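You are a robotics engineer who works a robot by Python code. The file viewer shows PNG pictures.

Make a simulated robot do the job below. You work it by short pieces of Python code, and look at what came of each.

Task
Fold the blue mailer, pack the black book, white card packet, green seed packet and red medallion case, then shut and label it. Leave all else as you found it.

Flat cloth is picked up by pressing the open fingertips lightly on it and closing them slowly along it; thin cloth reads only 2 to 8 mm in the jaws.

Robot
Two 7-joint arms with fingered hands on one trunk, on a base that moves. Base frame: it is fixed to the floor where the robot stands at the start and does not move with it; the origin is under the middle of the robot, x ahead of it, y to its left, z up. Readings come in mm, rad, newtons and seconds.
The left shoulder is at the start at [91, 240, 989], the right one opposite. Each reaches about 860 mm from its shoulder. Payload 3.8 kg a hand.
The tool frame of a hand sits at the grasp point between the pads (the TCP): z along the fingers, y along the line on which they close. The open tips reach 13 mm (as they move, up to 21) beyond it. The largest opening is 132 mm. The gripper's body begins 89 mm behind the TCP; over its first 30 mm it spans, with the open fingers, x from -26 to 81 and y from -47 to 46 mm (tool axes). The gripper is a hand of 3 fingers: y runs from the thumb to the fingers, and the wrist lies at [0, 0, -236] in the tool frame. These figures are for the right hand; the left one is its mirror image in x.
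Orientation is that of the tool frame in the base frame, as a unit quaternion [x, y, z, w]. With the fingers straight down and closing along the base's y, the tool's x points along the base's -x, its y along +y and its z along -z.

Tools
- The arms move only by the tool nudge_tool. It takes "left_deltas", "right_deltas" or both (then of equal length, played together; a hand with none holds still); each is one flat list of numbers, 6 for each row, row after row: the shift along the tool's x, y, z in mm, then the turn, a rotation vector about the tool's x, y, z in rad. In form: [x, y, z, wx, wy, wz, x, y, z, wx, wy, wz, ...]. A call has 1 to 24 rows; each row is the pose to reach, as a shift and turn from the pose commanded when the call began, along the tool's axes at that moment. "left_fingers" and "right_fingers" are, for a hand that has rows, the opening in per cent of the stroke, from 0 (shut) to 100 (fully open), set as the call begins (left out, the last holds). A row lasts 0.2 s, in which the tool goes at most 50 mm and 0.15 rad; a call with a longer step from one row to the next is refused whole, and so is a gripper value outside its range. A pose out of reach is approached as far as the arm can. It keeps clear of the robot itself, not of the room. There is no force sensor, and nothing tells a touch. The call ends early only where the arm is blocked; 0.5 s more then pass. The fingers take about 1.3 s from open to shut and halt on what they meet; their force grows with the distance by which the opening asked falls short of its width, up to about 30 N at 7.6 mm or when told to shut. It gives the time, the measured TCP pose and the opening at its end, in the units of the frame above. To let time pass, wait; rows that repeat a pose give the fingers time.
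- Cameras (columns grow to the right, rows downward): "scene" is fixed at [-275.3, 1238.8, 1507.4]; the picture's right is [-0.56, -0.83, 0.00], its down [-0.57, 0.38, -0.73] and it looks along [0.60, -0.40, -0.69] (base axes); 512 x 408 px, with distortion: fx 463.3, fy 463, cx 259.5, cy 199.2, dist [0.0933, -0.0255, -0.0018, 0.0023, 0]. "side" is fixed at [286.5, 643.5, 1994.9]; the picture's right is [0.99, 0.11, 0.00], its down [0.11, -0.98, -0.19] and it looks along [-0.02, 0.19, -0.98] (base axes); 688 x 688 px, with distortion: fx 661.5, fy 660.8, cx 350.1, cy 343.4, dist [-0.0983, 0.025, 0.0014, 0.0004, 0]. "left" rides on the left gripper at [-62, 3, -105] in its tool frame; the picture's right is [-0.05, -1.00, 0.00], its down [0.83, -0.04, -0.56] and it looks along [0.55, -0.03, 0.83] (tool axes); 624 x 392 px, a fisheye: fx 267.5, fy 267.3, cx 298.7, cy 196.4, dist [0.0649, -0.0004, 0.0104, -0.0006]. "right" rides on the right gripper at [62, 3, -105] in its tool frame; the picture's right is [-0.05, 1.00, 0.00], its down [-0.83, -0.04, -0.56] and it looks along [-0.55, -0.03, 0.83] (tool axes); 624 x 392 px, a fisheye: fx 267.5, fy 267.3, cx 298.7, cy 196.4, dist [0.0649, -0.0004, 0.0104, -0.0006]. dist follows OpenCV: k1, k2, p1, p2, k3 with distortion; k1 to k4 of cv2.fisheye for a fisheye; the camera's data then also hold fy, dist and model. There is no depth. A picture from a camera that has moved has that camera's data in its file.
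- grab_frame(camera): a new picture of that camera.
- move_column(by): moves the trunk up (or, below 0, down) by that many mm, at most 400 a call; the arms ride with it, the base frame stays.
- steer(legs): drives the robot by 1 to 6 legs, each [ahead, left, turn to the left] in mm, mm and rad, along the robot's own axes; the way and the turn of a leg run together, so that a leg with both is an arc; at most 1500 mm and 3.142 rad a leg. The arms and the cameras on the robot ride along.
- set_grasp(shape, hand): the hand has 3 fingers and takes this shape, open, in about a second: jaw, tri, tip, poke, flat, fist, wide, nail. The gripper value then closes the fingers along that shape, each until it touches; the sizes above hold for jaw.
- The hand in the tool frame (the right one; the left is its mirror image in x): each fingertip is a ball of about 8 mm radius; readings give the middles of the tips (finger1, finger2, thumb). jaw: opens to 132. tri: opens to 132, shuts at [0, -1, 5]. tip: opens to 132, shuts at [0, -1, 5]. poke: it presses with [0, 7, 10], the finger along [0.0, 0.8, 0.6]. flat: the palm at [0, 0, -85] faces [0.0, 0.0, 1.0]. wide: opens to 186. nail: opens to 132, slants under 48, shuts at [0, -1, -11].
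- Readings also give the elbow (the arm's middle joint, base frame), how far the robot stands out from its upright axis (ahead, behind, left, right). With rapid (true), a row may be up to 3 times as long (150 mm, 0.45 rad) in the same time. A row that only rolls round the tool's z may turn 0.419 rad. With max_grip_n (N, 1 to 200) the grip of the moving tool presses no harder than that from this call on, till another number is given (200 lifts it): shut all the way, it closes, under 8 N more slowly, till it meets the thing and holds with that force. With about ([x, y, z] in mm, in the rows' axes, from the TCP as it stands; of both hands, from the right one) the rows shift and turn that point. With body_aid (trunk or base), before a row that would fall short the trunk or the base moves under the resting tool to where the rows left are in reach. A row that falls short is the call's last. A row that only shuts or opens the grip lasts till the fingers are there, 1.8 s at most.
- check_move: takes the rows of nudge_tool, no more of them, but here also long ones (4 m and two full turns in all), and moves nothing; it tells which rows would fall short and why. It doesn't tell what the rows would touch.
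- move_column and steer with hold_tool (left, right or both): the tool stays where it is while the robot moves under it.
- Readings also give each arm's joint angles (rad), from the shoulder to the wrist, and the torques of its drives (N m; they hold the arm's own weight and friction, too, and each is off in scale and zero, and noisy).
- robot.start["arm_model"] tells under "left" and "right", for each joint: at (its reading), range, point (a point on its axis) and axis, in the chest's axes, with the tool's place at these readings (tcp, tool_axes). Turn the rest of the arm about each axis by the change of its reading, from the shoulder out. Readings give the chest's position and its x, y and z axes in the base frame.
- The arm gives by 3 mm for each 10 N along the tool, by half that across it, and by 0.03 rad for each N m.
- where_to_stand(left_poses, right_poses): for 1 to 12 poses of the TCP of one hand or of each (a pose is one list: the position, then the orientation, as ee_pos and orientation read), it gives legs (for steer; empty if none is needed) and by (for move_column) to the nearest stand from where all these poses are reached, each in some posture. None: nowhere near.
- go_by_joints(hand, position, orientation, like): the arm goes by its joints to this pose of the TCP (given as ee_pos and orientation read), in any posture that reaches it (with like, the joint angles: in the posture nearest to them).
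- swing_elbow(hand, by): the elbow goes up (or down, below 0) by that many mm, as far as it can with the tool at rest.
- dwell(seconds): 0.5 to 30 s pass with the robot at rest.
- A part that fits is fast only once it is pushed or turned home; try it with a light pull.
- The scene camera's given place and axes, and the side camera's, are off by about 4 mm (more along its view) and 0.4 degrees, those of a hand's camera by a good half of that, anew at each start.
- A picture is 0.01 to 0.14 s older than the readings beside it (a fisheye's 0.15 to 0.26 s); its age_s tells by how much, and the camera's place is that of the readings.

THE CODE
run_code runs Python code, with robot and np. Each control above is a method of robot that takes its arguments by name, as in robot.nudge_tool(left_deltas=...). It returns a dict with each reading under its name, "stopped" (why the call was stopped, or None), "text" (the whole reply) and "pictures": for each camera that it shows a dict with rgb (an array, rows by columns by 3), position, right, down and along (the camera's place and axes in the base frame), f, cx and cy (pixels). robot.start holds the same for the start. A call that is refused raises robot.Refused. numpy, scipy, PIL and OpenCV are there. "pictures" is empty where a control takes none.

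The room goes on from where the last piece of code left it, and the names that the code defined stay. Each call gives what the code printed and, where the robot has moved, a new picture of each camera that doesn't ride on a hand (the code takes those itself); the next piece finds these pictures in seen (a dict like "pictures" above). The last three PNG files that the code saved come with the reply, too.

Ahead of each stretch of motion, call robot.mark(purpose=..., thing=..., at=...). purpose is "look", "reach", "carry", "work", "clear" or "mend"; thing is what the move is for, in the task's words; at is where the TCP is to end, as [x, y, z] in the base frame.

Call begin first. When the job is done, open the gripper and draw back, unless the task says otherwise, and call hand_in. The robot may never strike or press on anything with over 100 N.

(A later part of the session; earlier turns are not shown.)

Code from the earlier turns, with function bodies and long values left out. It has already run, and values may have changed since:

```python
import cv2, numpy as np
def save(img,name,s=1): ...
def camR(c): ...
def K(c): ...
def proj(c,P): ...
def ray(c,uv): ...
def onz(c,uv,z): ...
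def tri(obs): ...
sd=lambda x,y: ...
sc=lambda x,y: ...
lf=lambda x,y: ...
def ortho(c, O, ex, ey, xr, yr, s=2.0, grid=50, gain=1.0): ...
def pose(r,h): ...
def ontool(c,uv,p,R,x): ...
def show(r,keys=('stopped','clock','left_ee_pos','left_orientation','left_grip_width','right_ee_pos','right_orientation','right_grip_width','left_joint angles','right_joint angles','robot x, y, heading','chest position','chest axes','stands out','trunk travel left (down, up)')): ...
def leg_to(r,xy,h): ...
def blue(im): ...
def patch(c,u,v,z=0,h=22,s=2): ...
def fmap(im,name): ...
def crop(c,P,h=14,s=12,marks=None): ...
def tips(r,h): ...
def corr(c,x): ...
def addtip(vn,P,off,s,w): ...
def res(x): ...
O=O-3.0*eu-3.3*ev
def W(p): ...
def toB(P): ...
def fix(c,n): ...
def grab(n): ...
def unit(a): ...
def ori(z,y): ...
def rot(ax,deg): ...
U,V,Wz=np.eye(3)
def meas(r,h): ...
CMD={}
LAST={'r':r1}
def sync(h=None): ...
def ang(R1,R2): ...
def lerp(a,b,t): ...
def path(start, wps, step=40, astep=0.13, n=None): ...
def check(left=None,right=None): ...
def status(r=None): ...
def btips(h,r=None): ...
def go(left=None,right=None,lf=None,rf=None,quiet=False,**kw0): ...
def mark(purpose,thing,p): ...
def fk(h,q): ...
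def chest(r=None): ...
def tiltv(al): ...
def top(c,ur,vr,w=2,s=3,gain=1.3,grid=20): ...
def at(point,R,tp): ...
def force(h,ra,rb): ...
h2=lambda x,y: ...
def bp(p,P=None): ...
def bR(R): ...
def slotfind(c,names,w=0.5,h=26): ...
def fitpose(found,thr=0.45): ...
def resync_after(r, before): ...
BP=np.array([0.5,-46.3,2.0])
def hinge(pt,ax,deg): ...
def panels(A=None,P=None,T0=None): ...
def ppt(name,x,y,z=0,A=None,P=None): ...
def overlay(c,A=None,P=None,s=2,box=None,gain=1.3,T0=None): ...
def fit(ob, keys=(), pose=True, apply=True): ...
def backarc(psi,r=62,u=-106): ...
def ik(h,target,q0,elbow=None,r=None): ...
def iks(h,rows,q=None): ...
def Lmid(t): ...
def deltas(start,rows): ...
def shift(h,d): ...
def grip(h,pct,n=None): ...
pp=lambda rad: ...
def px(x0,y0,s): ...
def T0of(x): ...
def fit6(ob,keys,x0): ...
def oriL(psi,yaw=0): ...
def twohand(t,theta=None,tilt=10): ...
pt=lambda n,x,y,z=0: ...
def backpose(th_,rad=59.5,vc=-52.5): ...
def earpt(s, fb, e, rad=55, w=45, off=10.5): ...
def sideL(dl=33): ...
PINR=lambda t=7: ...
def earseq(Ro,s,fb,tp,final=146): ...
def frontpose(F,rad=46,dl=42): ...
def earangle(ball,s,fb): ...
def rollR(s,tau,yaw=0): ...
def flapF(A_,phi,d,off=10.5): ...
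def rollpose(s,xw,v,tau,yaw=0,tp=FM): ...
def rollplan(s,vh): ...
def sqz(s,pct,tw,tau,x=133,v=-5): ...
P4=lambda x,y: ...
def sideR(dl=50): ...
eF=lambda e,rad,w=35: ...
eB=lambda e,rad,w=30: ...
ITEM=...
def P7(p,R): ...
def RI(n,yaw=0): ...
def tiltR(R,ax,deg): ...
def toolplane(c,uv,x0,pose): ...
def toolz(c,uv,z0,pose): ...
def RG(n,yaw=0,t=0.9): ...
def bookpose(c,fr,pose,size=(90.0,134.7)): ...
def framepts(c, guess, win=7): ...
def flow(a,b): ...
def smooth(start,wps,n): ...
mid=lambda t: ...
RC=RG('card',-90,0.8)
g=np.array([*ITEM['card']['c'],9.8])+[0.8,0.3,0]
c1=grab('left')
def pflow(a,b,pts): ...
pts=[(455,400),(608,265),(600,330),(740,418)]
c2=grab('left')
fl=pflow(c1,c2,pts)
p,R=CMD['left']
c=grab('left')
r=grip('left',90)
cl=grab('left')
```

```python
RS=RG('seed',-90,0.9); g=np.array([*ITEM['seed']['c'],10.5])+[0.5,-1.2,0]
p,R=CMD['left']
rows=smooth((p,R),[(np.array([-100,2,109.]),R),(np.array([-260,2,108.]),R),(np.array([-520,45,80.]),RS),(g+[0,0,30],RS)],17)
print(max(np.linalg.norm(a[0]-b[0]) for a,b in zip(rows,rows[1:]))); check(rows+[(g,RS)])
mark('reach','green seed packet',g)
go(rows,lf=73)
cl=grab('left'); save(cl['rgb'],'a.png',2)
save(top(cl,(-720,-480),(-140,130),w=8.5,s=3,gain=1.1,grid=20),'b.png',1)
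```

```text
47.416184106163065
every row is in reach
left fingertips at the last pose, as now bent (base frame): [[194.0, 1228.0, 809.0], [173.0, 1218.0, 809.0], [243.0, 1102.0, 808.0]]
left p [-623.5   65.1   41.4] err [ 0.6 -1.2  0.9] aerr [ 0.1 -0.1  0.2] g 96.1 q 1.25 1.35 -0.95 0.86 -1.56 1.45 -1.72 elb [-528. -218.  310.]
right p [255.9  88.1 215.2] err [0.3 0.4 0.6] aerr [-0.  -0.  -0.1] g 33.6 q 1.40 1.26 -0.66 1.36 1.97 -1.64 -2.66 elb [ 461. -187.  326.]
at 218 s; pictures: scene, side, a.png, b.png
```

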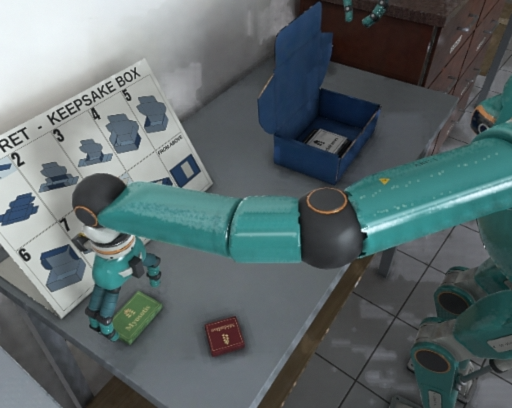

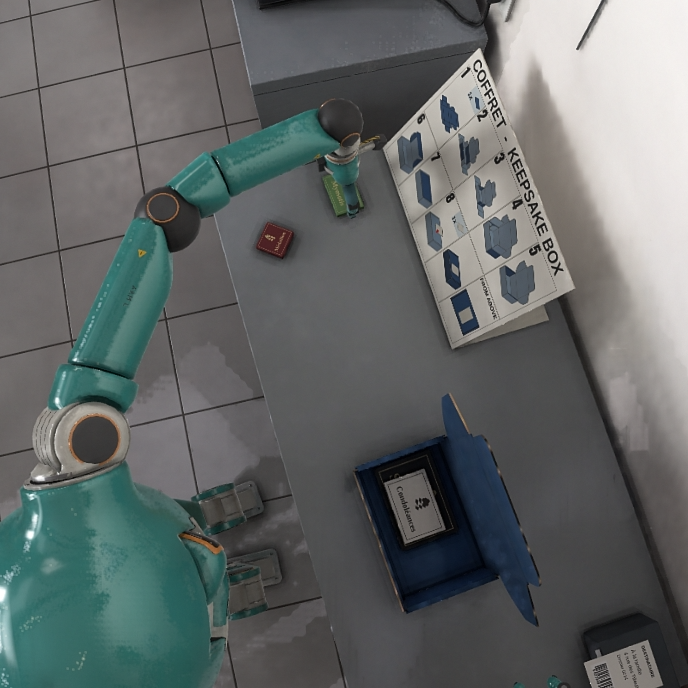

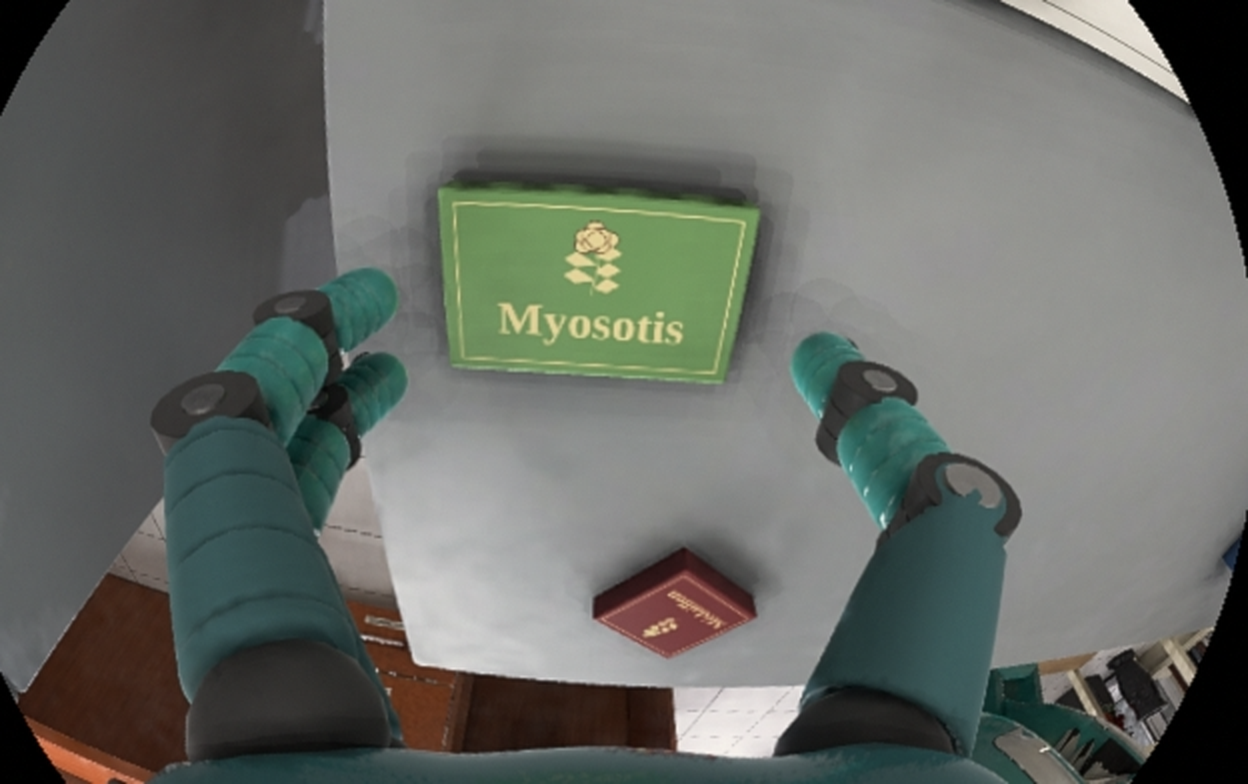

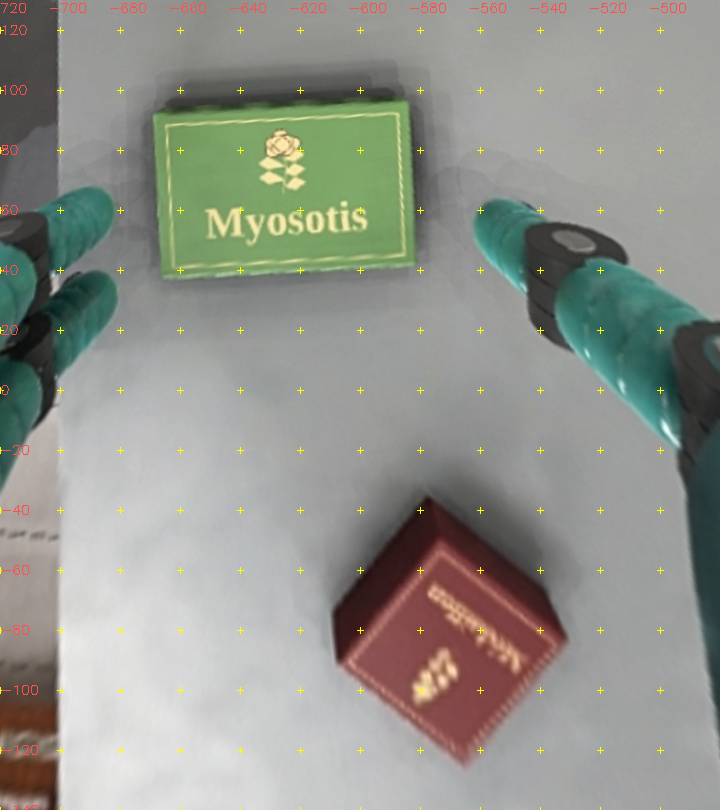

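```python
g=np.array([-625.1,66.8,10.0])
go([(g+[0,0,14],RS),(g+[0,0,3],RS),(g,RS)]); print(btips('left'))
r=grip('left',0,10); status(); print(btips('left'))
c1=grab('left'); P1=meas(r,'left'); save(c1['rgb'],'a.png',2)
```

```text
left p [-625.5   66.1   11. ] err [-0.4 -0.7  1. ] aerr [ 0.2 -0.2  0.2] g 96.1 q 1.22 1.30 -0.96 0.80 -1.56 1.41 -1.76 elb [-524. -215.  295.]
right p [256.   87.8 215.1] err [0.5 0.1 0.5] aerr [0. 0. 0.] g 33.6 q 1.40 1.26 -0.66 1.36 1.97 -1.64 -2.66 elb [ 462. -187.  325.]
[[-681.3   74.9    6.9]
 [-680.5   51.4    6.2]
 [-567.8   69.4    6.6]]
grip left None 84.4 [[-12.0, 47.7, 5.1], [12.2, 47.8, 5.0], [0.2, -55.1, 4.4]] 220.3
left p [-626.9   66.    11.6] err [-1.8 -0.8  1.6] aerr [ 0.3 -0.1  0.2] g 84.4 q 1.22 1.30 -0.96 0.80 -1.56 1.40 -1.75 elb [-524. -215.  295.]
right p [255.9  87.9 215. ] err [0.3 0.3 0.4] aerr [-0.  -0.  -0.1] g 33.6 q 1.40 1.26 -0.66 1.36 1.97 -1.64 -2.66 elb [ 462. -187.  325.]
[[-675.3   75.3    7.2]
 [-674.    51.1    7.2]
 [-572.    68.9    6.5]]
at 220 s; pictures: scene, side, a.png
```

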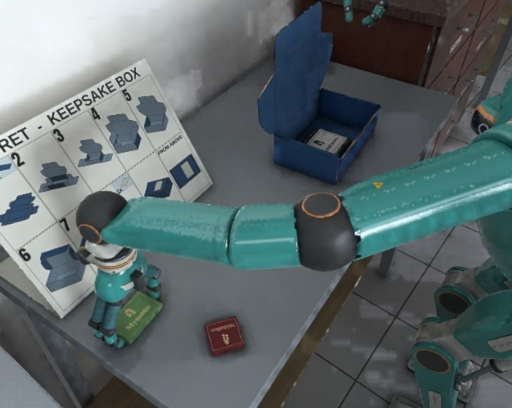

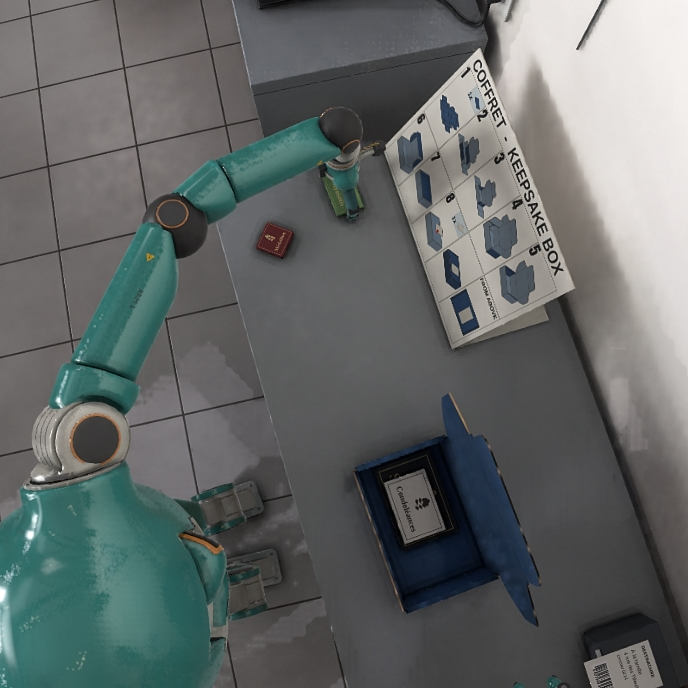

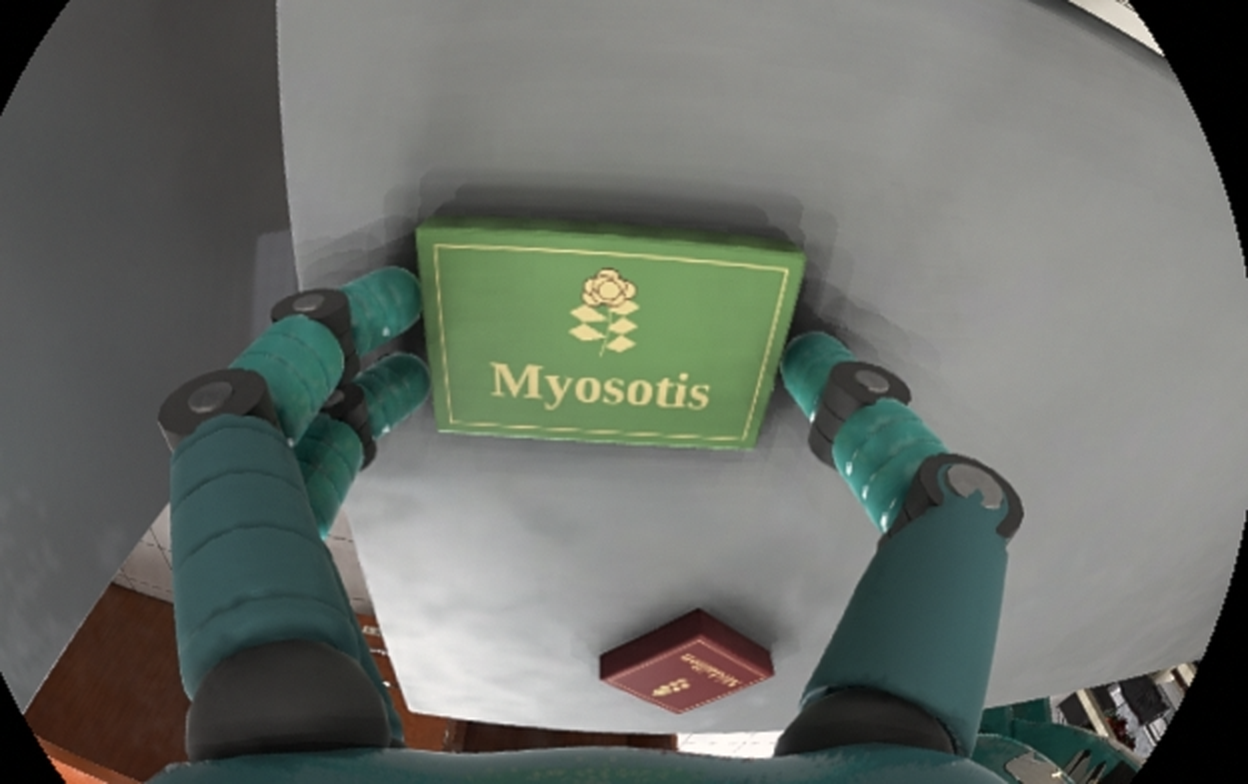

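```python
p,R=CMD['left']
r=go([(p+[0,0,1.2],R)]); print(btips('left'))
if r['left_grip_width']>81.8:
    r=grip('left',0,10); status(); print(btips('left'))
c1=grab('left'); P1=meas(r,'left'); save(c1['rgb'],'a.png',2)
```

```text
left p [-626.2   66.3   12.4] err [-1.1 -0.5  1.2] aerr [ 0.3 -0.   0.2] g 76.4 q 1.22 1.30 -0.96 0.79 -1.57 1.41 -1.76 elb [-525. -211.  295.]
right p [256.   87.9 215.2] err [0.4 0.3 0.6] aerr [-0.  -0.  -0.1] g 33.6 q 1.40 1.26 -0.66 1.36 1.97 -1.64 -2.66 elb [ 462. -187.  325.]
[[-671.    75.7    8.7]
 [-670.4   51.9    7.8]
 [-575.1   69.7    7.4]]
at 221 s; pictures: scene, side, a.png
```

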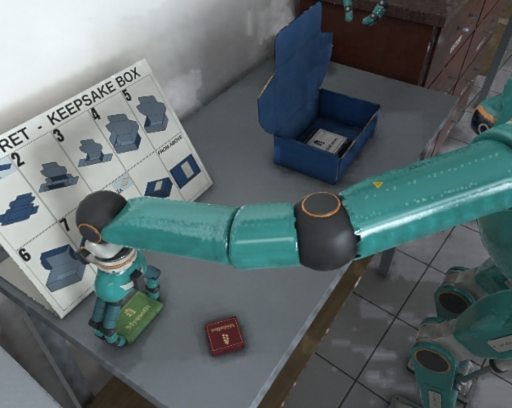

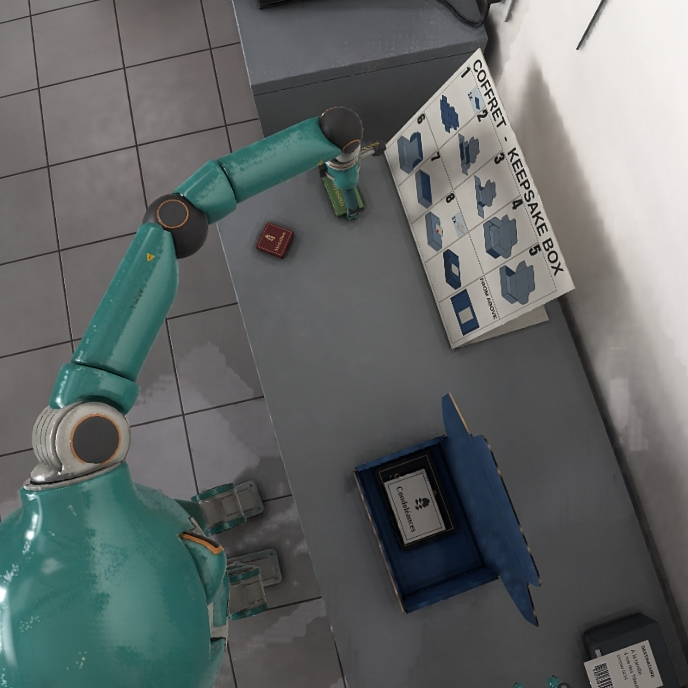

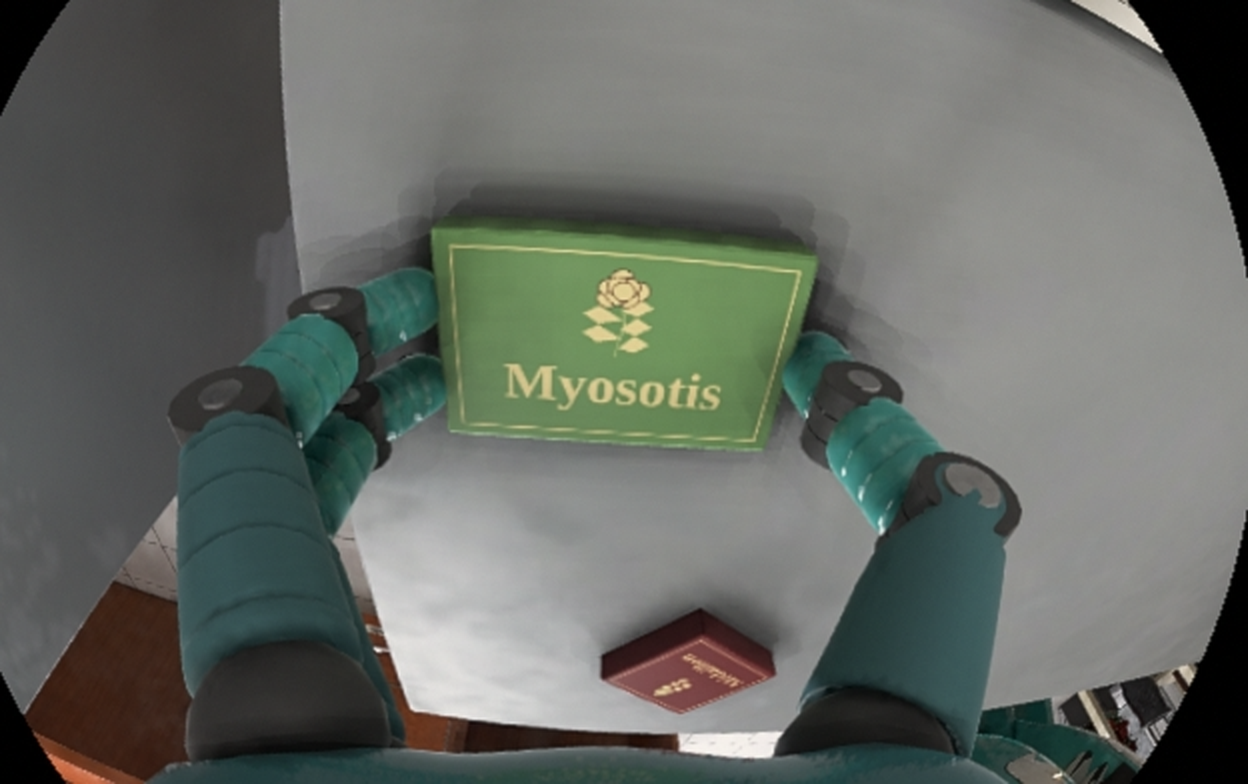

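```python
pts=[(520,380),(622,290),(615,330),(705,398)]
p,R=CMD['left']
mark('carry','green seed packet',bp([-31,-8,37.5]))
go([(p+[0,0,4],R),(p+[0,0,9],R),(p+[0,0,16],R)],quiet=True)
c2=grab('left'); fl=pflow(c1,c2,pts); print(LAST['r']['left_grip_width'],fl)
if LAST['r']['left_grip_width']>72 and np.abs(fl).max()<2.5:
    p,R=CMD['left']; RD=rot(Wz,BP[2]-ITEM['seed']['yaw'])@R; above=bp([-31,-8,104])
    rows=smooth((p,R),[(np.array([-560,48,55.]),R),(np.array([-380,12,80.]),R),(np.array([-225,0,108.]),R),(np.array([-120,2,108.]),RD),(above,RD)],21)
    print(max(np.linalg.norm(a[0]-b[0]) for a,b in zip(rows,rows[1:])))
    go(rows)
    cl=grab('left'); print(pflow(c1,cl,pts))
    save(overlay(cl,s=2,gain=1.3),'a.png',1)
else: save(c2['rgb'],'a.png',2)
```

```text
75.3 [[-0.5, 0.1], [-0.6, 0.0], [-0.7, 0.0], [-0.7, 0.1]]
38.22835619345678
left p [-32.5  13.1 101.8] err [-1.8 -0.6 -2.2] aerr [ 0.1  0.  -0.1] g 75.3 q 1.67 0.60 -1.08 1.63 -1.71 1.74 -0.18 elb [-310.  -77.  298.]
right p [255.9  88.2 215. ] err [0.3 0.5 0.4] aerr [-0.  -0.  -0.1] g 33.6 q 1.40 1.26 -0.66 1.36 1.97 -1.64 -2.66 elb [ 459. -190.  329.]
[[-0.4, -0.4], [-0.6, -0.6], [-0.7, -0.6], [-0.7, -0.3]]
at 227 s; pictures: scene, side, a.png
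```

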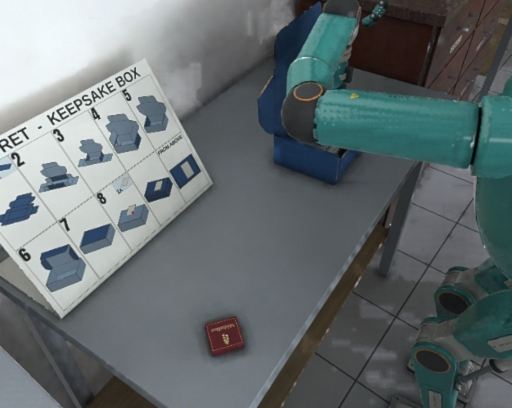

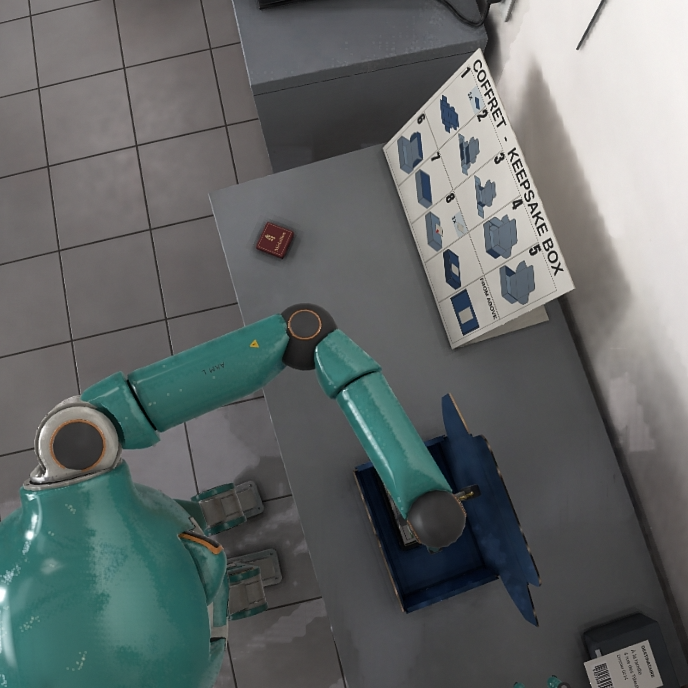

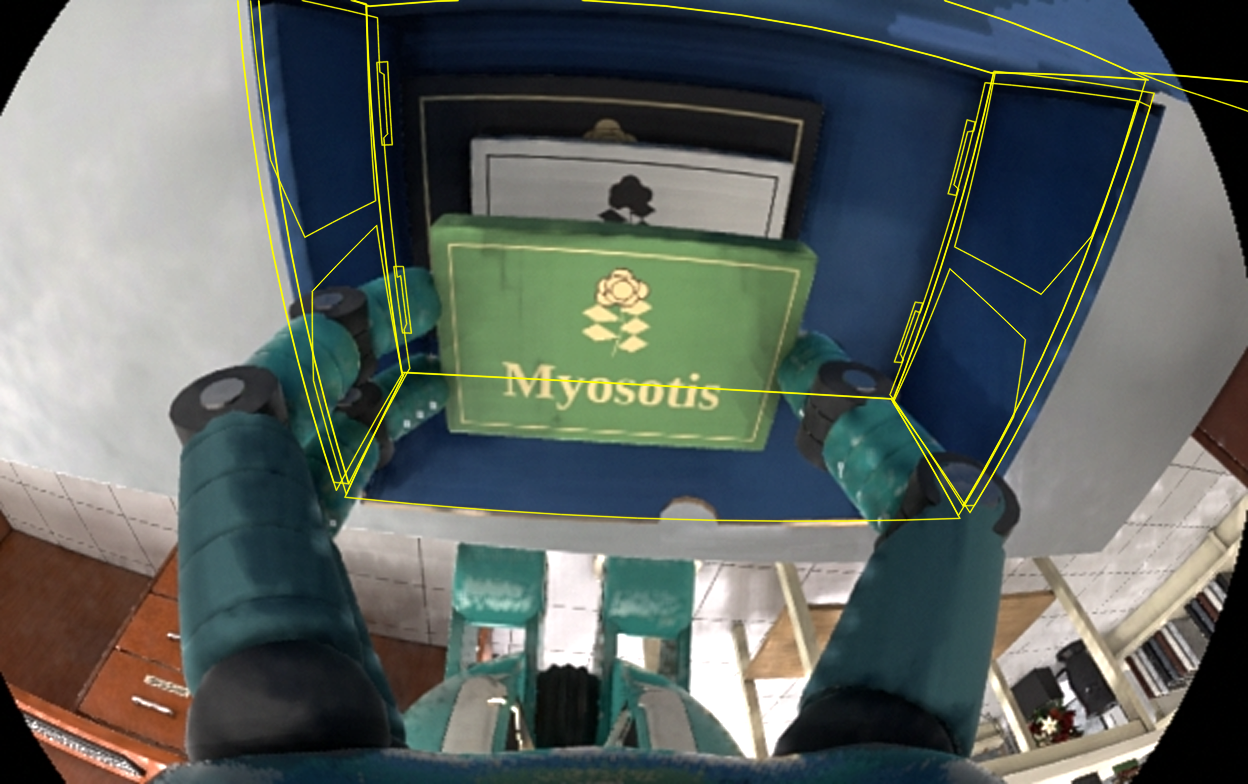

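```python
p,R=CMD['left']
go([(np.array([p[0],p[1],w]),R) for w in (96,80,61,47,40.5,37.8)]); c=grab('left'); print(pflow(c1,c,pts))
mark('clear','green seed packet',p)
r=grip('left',74); print(btips('left'))
go([(np.array([p[0],p[1],w]),R) for w in (50,78,104)],quiet=True)
cl=grab('left'); save(overlay(cl,s=2,gain=1.3),'c.png',1)
RM=RG('medal',0,0.8); g=np.array([-569.3,-84.6,12.0])
p,R=CMD['left']; mid=lambda t: lerp((p,R),(p,RM),t)[1]
rows=smooth((p,R),[(np.array([-100,0,109.]),R),(np.array([-260,-28,108.]),mid(.35)),(np.array([-480,-70,78.]),mid(.9)),(g+[0,0,30],RM)],16)
print(max(np.linalg.norm(a[0]-b[0]) for a,b in zip(rows,rows[1:])))
mark('reach','red medallion case',g)
go(rows,lf=50)
cl=grab('left'); save(cl['rgb'],'a.png',2)
save(top(cl,(-640,-500),(-150,-20),w=11,s=5,gain=1.1,grid=20),'b.png',1)
```

```text
left p [-32.3  13.3  39.2] err [-1.6 -0.3  1.4] aerr [ 0.2  0.  -0.1] g 75.4 q 1.59 0.57 -1.15 1.60 -1.81 1.64 -0.20 elb [-311.  -81.  265.]
right p [255.8  88.  215.3] err [0.2 0.3 0.7] aerr [0. 0. 0.] g 33.6 q 1.40 1.26 -0.66 1.36 1.97 -1.64 -2.66 elb [ 459. -190.  329.]
[[-0.2, -0.5], [-0.6, -0.6], [-1.0, -0.7], [-1.0, -0.5]]
grip left None 100.7 [[-12.0, 58.5, 4.9], [12.2, 57.4, 4.9], [-0.8, -60.6, 4.3]] 229.9
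[[-91.5  23.4  32.6]
 [-89.5  -0.7  32.5]
 [ 27.9  16.6  31.8]]
44.529899371962614
left p [-567.   -85.1   41. ] err [ 2.3 -0.5 -1. ] aerr [ 0.1  0.1 -0.1] g 65.6 q 0.85 1.89 -0.97 1.75 -1.33 1.09 -0.55 elb [-573. -352.  412.]
right p [255.9  88.1 215.1] err [0.3 0.4 0.5] aerr [-0.  -0.  -0.1] g 33.6 q 1.39 1.25 -0.66 1.36 1.97 -1.63 -2.66 elb [ 460. -190.  328.]
at 235 s; pictures: scene, side, c.png, a.png, b.png
```

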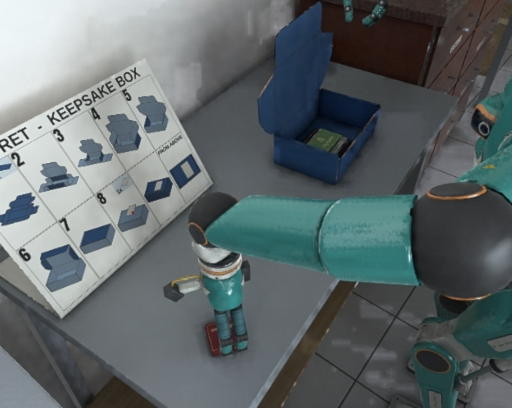

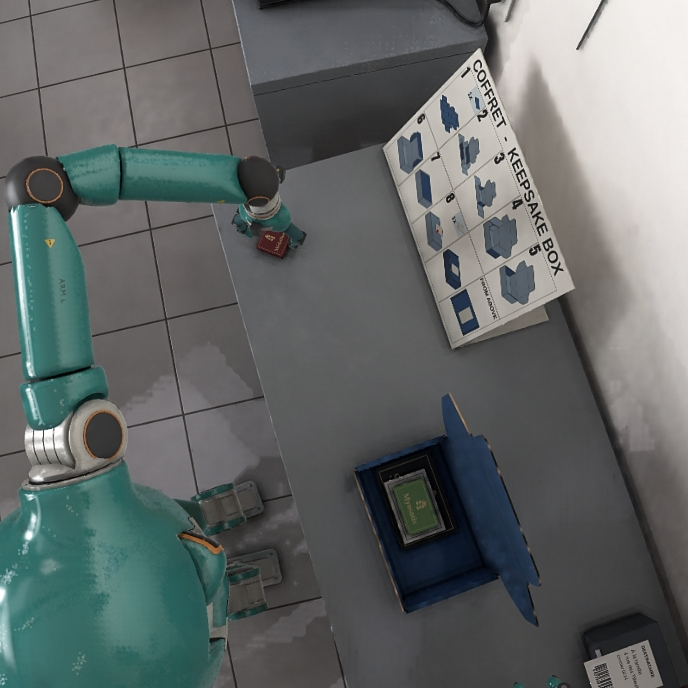

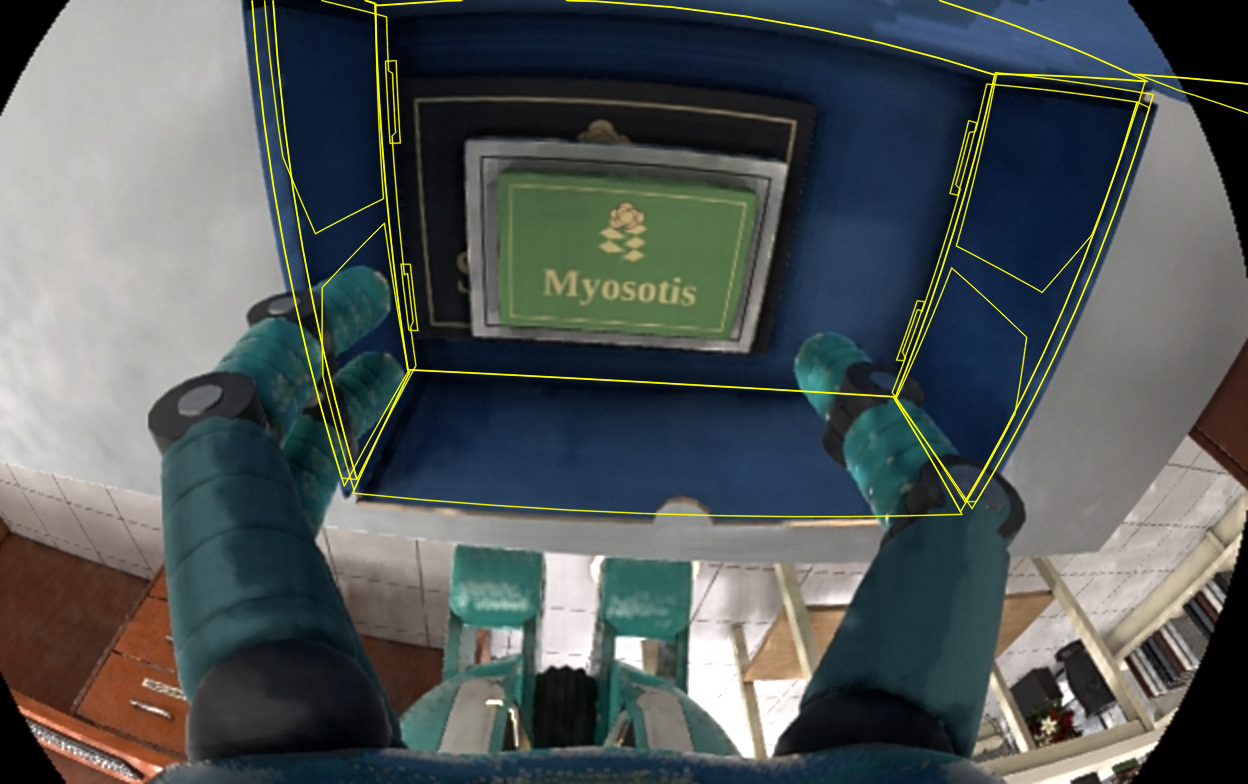

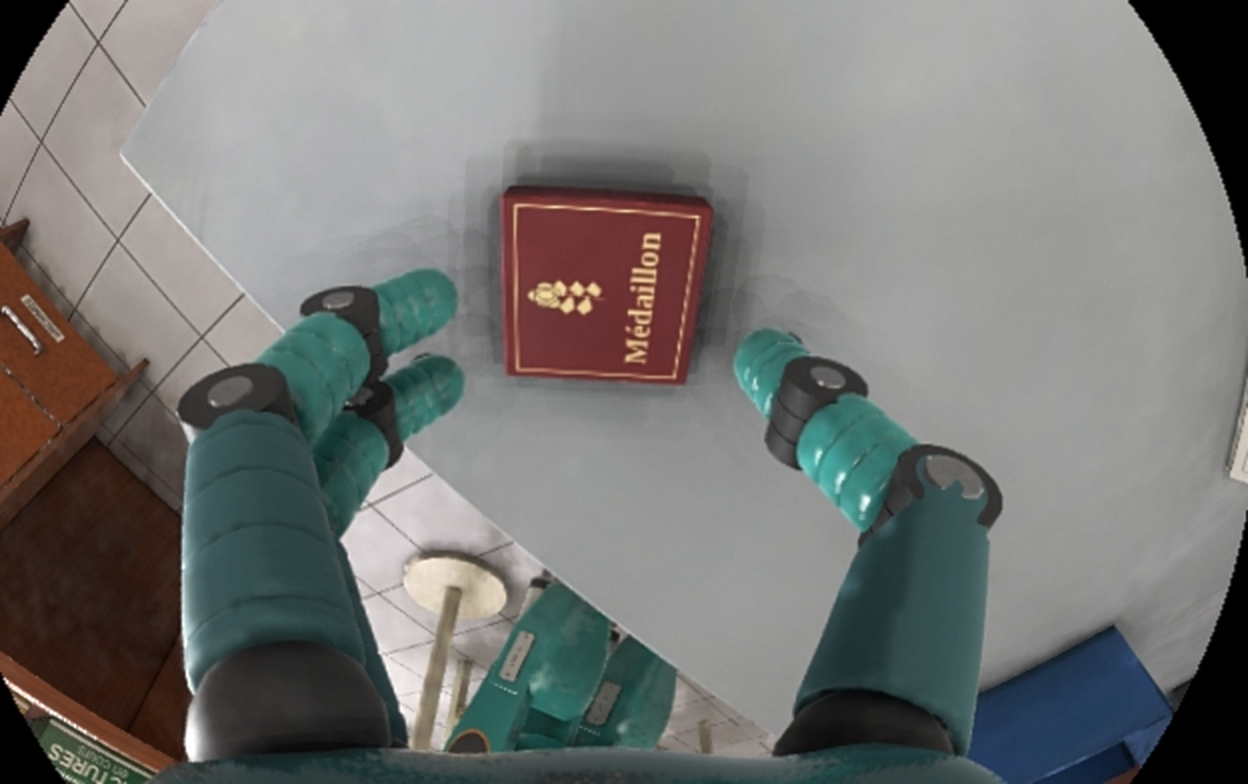

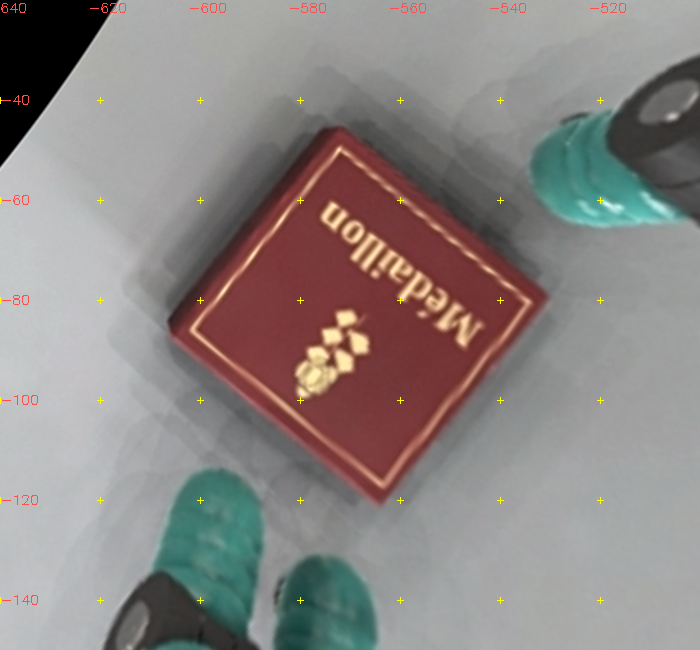

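```python
g=np.array([-568.9,-83.2,12.2])
go([(g+[0,0,14],RM),(g+[0,0,3],RM),(g,RM)]); print(btips('left'))
r=grip('left',0,10); status(); print(btips('left'))
c1=grab('left'); P1=meas(r,'left'); save(c1['rgb'],'a.png',2)
```

```text
left p [-569.8  -82.8   11.8] err [-0.9  0.4 -0.4] aerr [ 0.1  0.2 -0.1] g 65.6 q 0.83 1.83 -0.99 1.71 -1.37 1.06 -0.54 elb [-573. -342.  395.]
right p [255.8  88.1 215.1] err [0.2 0.5 0.5] aerr [-0.  -0.  -0.1] g 33.6 q 1.39 1.25 -0.66 1.36 1.97 -1.63 -2.66 elb [ 460. -190.  328.]
[[-605.  -107.4    7.4]
 [-586.6 -122.9    7.1]
 [-542.4  -49.9    6.8]]
grip left None 50.6 [[-11.9, 32.4, 5.5], [11.5, 33.3, 5.1], [0.1, -34.5, 3.6]] 237.1
left p [-569.7  -82.8   11.8] err [-0.8  0.4 -0.4] aerr [ 0.1  0.2 -0.1] g 50.6 q 0.83 1.83 -0.99 1.71 -1.37 1.06 -0.54 elb [-573. -342.  395.]
right p [255.8  88.1 215.1] err [0.2 0.5 0.5] aerr [-0.  -0.  -0.1] g 33.6 q 1.39 1.25 -0.66 1.36 1.97 -1.63 -2.66 elb [ 460. -190.  328.]
[[-599.4 -100.5    6.8]
 [-581.8 -115.9    7.2]
 [-547.9  -56.1    7.7]]
at 237 s; pictures: scene, side, a.png
```

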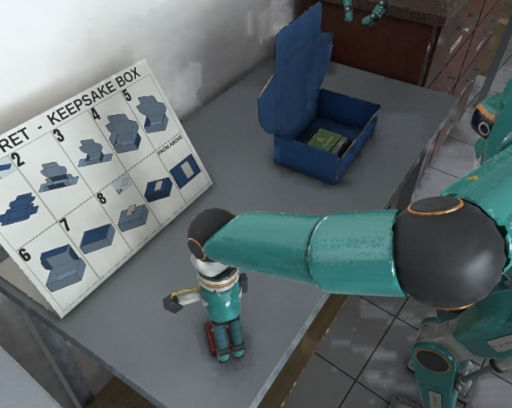

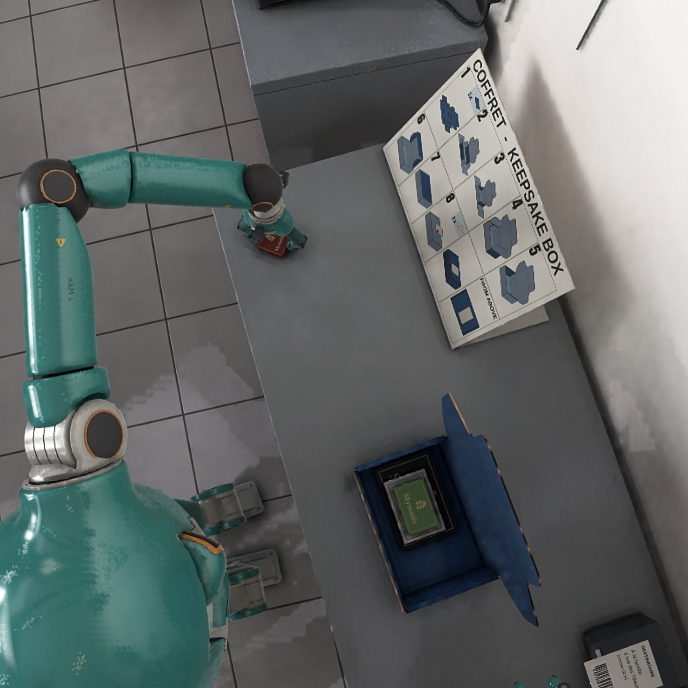

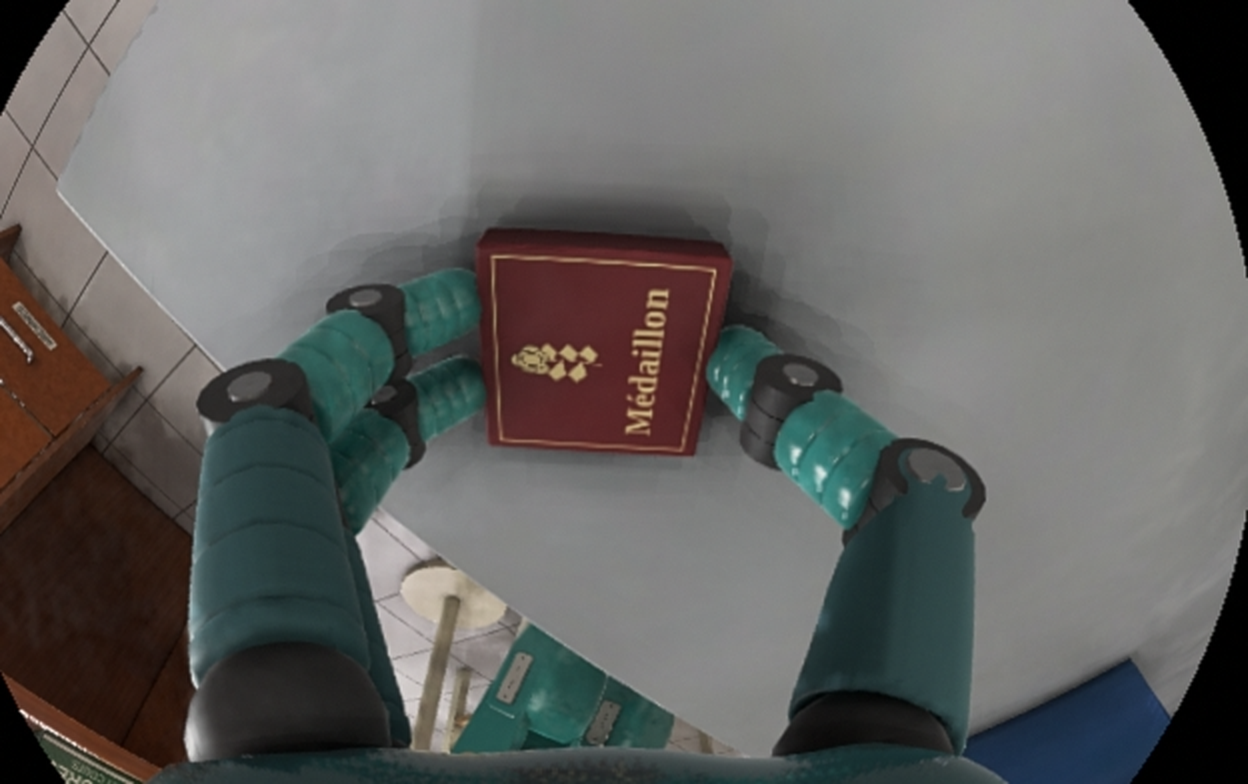

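```python
pts=[(530,360),(575,365),(655,305),(640,420)]
p,R=CMD['left']
mark('carry','red medallion case',bp([74,0,15]))
go([(p+[0,0,4],R),(p+[0,0,9],R),(p+[0,0,16],R)],quiet=True)
c2=grab('left'); fl=pflow(c1,c2,pts); print(LAST['r']['left_grip_width'],fl)
if LAST['r']['left_grip_width']>46 and np.abs(fl).max()<2.5:
    p,R=CMD['left']; RD=rot(Wz,BP[2]-ITEM['medal']['yaw'])@R; above=bp([74,-1,103]); mid=lambda t: lerp((p,R),(p,RD),t)[1]
    rows=smooth((p,R),[(np.array([-505,-70,58.]),mid(.1)),(np.array([-340,-40,86.]),mid(.45)),(np.array([-190,-12,108.]),mid(.75)),(np.array([-20,10,108.]),mid(.97)),(above,RD)],22)
    print(max(np.linalg.norm(a[0]-b[0]) for a,b in zip(rows,rows[1:])))
    go(rows)
    cl=grab('left'); print(pflow(c1,cl,pts))
    save(overlay(cl,s=2,gain=1.3),'a.png',1)
else: save(c2['rgb'],'a.png',2)
```

```text
49.8 [[0.8, -0.3], [0.9, -0.2], [0.9, -0.1], [0.8, -0.2]]
39.755328942577755
left p [ 72.6  23.6 103.9] err [-1.4 -1.   0.9] aerr [ 0.2 -0.1 -0.1] g 49.5 q 1.80 0.30 -1.12 1.27 -1.72 1.70 1.35 elb [-208.  -79.  306.]
right p [255.7  88.2 215.1] err [0.1 0.5 0.5] aerr [-0.  -0.  -0.1] g 33.6 q 1.40 1.26 -0.65 1.36 1.97 -1.64 -2.66 elb [ 460. -183.  327.]
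[[2.2, -0.3], [1.3, -0.4], [1.5, -0.2], [1.3, -0.4]]
at 243 s; pictures: scene, side, a.png
```

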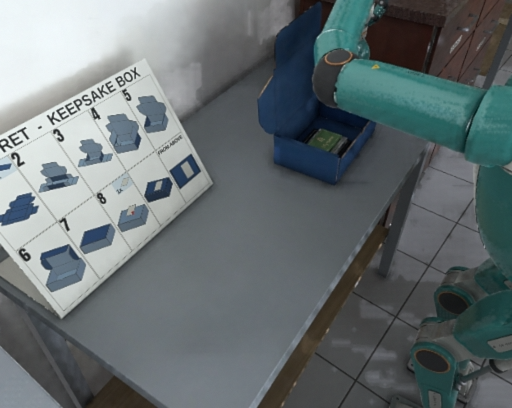

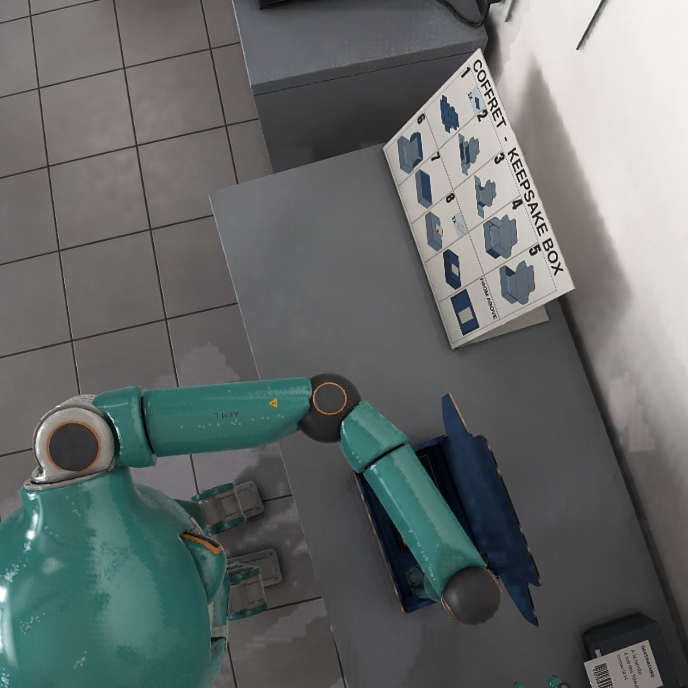

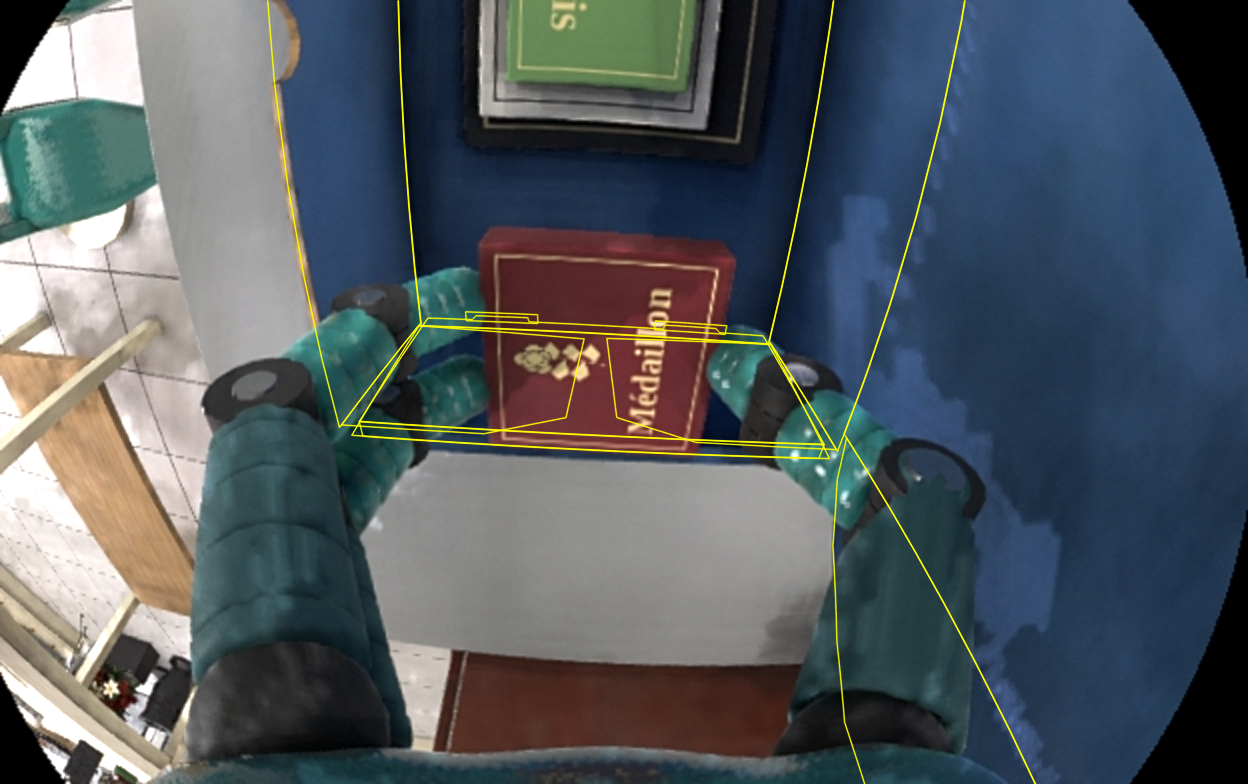

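```python
print('book right edge',toB(onz(cl,h2(468,146),O[2]+14)),toB(onz(cl,h2(753,160),O[2]+14)))
p,R=CMD['left']; p=p+[1,0,0]
go([(np.array([p[0],p[1],w]),R) for w in (95,78,57,38,25,18,15)]); c=grab('left'); print(pflow(c1,c,pts))
mark('clear','red medallion case',p)
r=grip('left',50); print(btips('left'))
go([(np.array([p[0],p[1],w]),R) for w in (30,66,104)])
cl=grab('left'); save(overlay(cl,s=2,gain=1.3),'a.png',1)
cc=grab('scene'); save(overlay(cc,s=4,box=(230,0,430,200),gain=1.5),'b.png',1)
cr=grab('right'); save(overlay(cr,s=2,gain=1.3),'c.png',1)
```

```text
book right edge [ 42.8 -25.4  14. ] [37.7 77.2 14. ]
left p [72.  25.5 15.9] err [-3.   0.9  0.9] aerr [ 0.2 -0.1 -0.1] g 49.5 q 1.68 0.26 -1.21 1.22 -1.81 1.56 1.32 elb [-205.  -86.  262.]
right p [255.9  88.1 215.3] err [0.3 0.4 0.7] aerr [0. 0. 0.] g 33.6 q 1.40 1.26 -0.65 1.36 1.97 -1.64 -2.66 elb [ 460. -183.  327.]
[[2.1, -0.4], [1.3, -0.6], [1.4, -0.3], [1.2, -0.4]]
grip left None 65.8 [[-12.2, 41.3, 5.9], [11.9, 40.9, 6.0], [-0.4, -42.0, 4.1]] 245.7
[[ 61.6 -16.5  10.3]
 [ 85.7 -15.2  10.3]
 [ 70.3  67.2  11.3]]
left p [ 75.9  24.6 105.2] err [ 0.9 -0.   1.2] aerr [ 0.2 -0.1 -0.1] g 65.8 q 1.81 0.29 -1.12 1.25 -1.71 1.69 1.35 elb [-205.  -77.  311.]
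right p [255.9  88.  214.7] err [0.4 0.4 0.1] aerr [-0.  -0.  -0.1] g 33.6 q 1.40 1.26 -0.65 1.36 1.97 -1.64 -2.66 elb [ 460. -183.  327.]
at 247 s; pictures: scene, side, a.png, b.png, c.png
```

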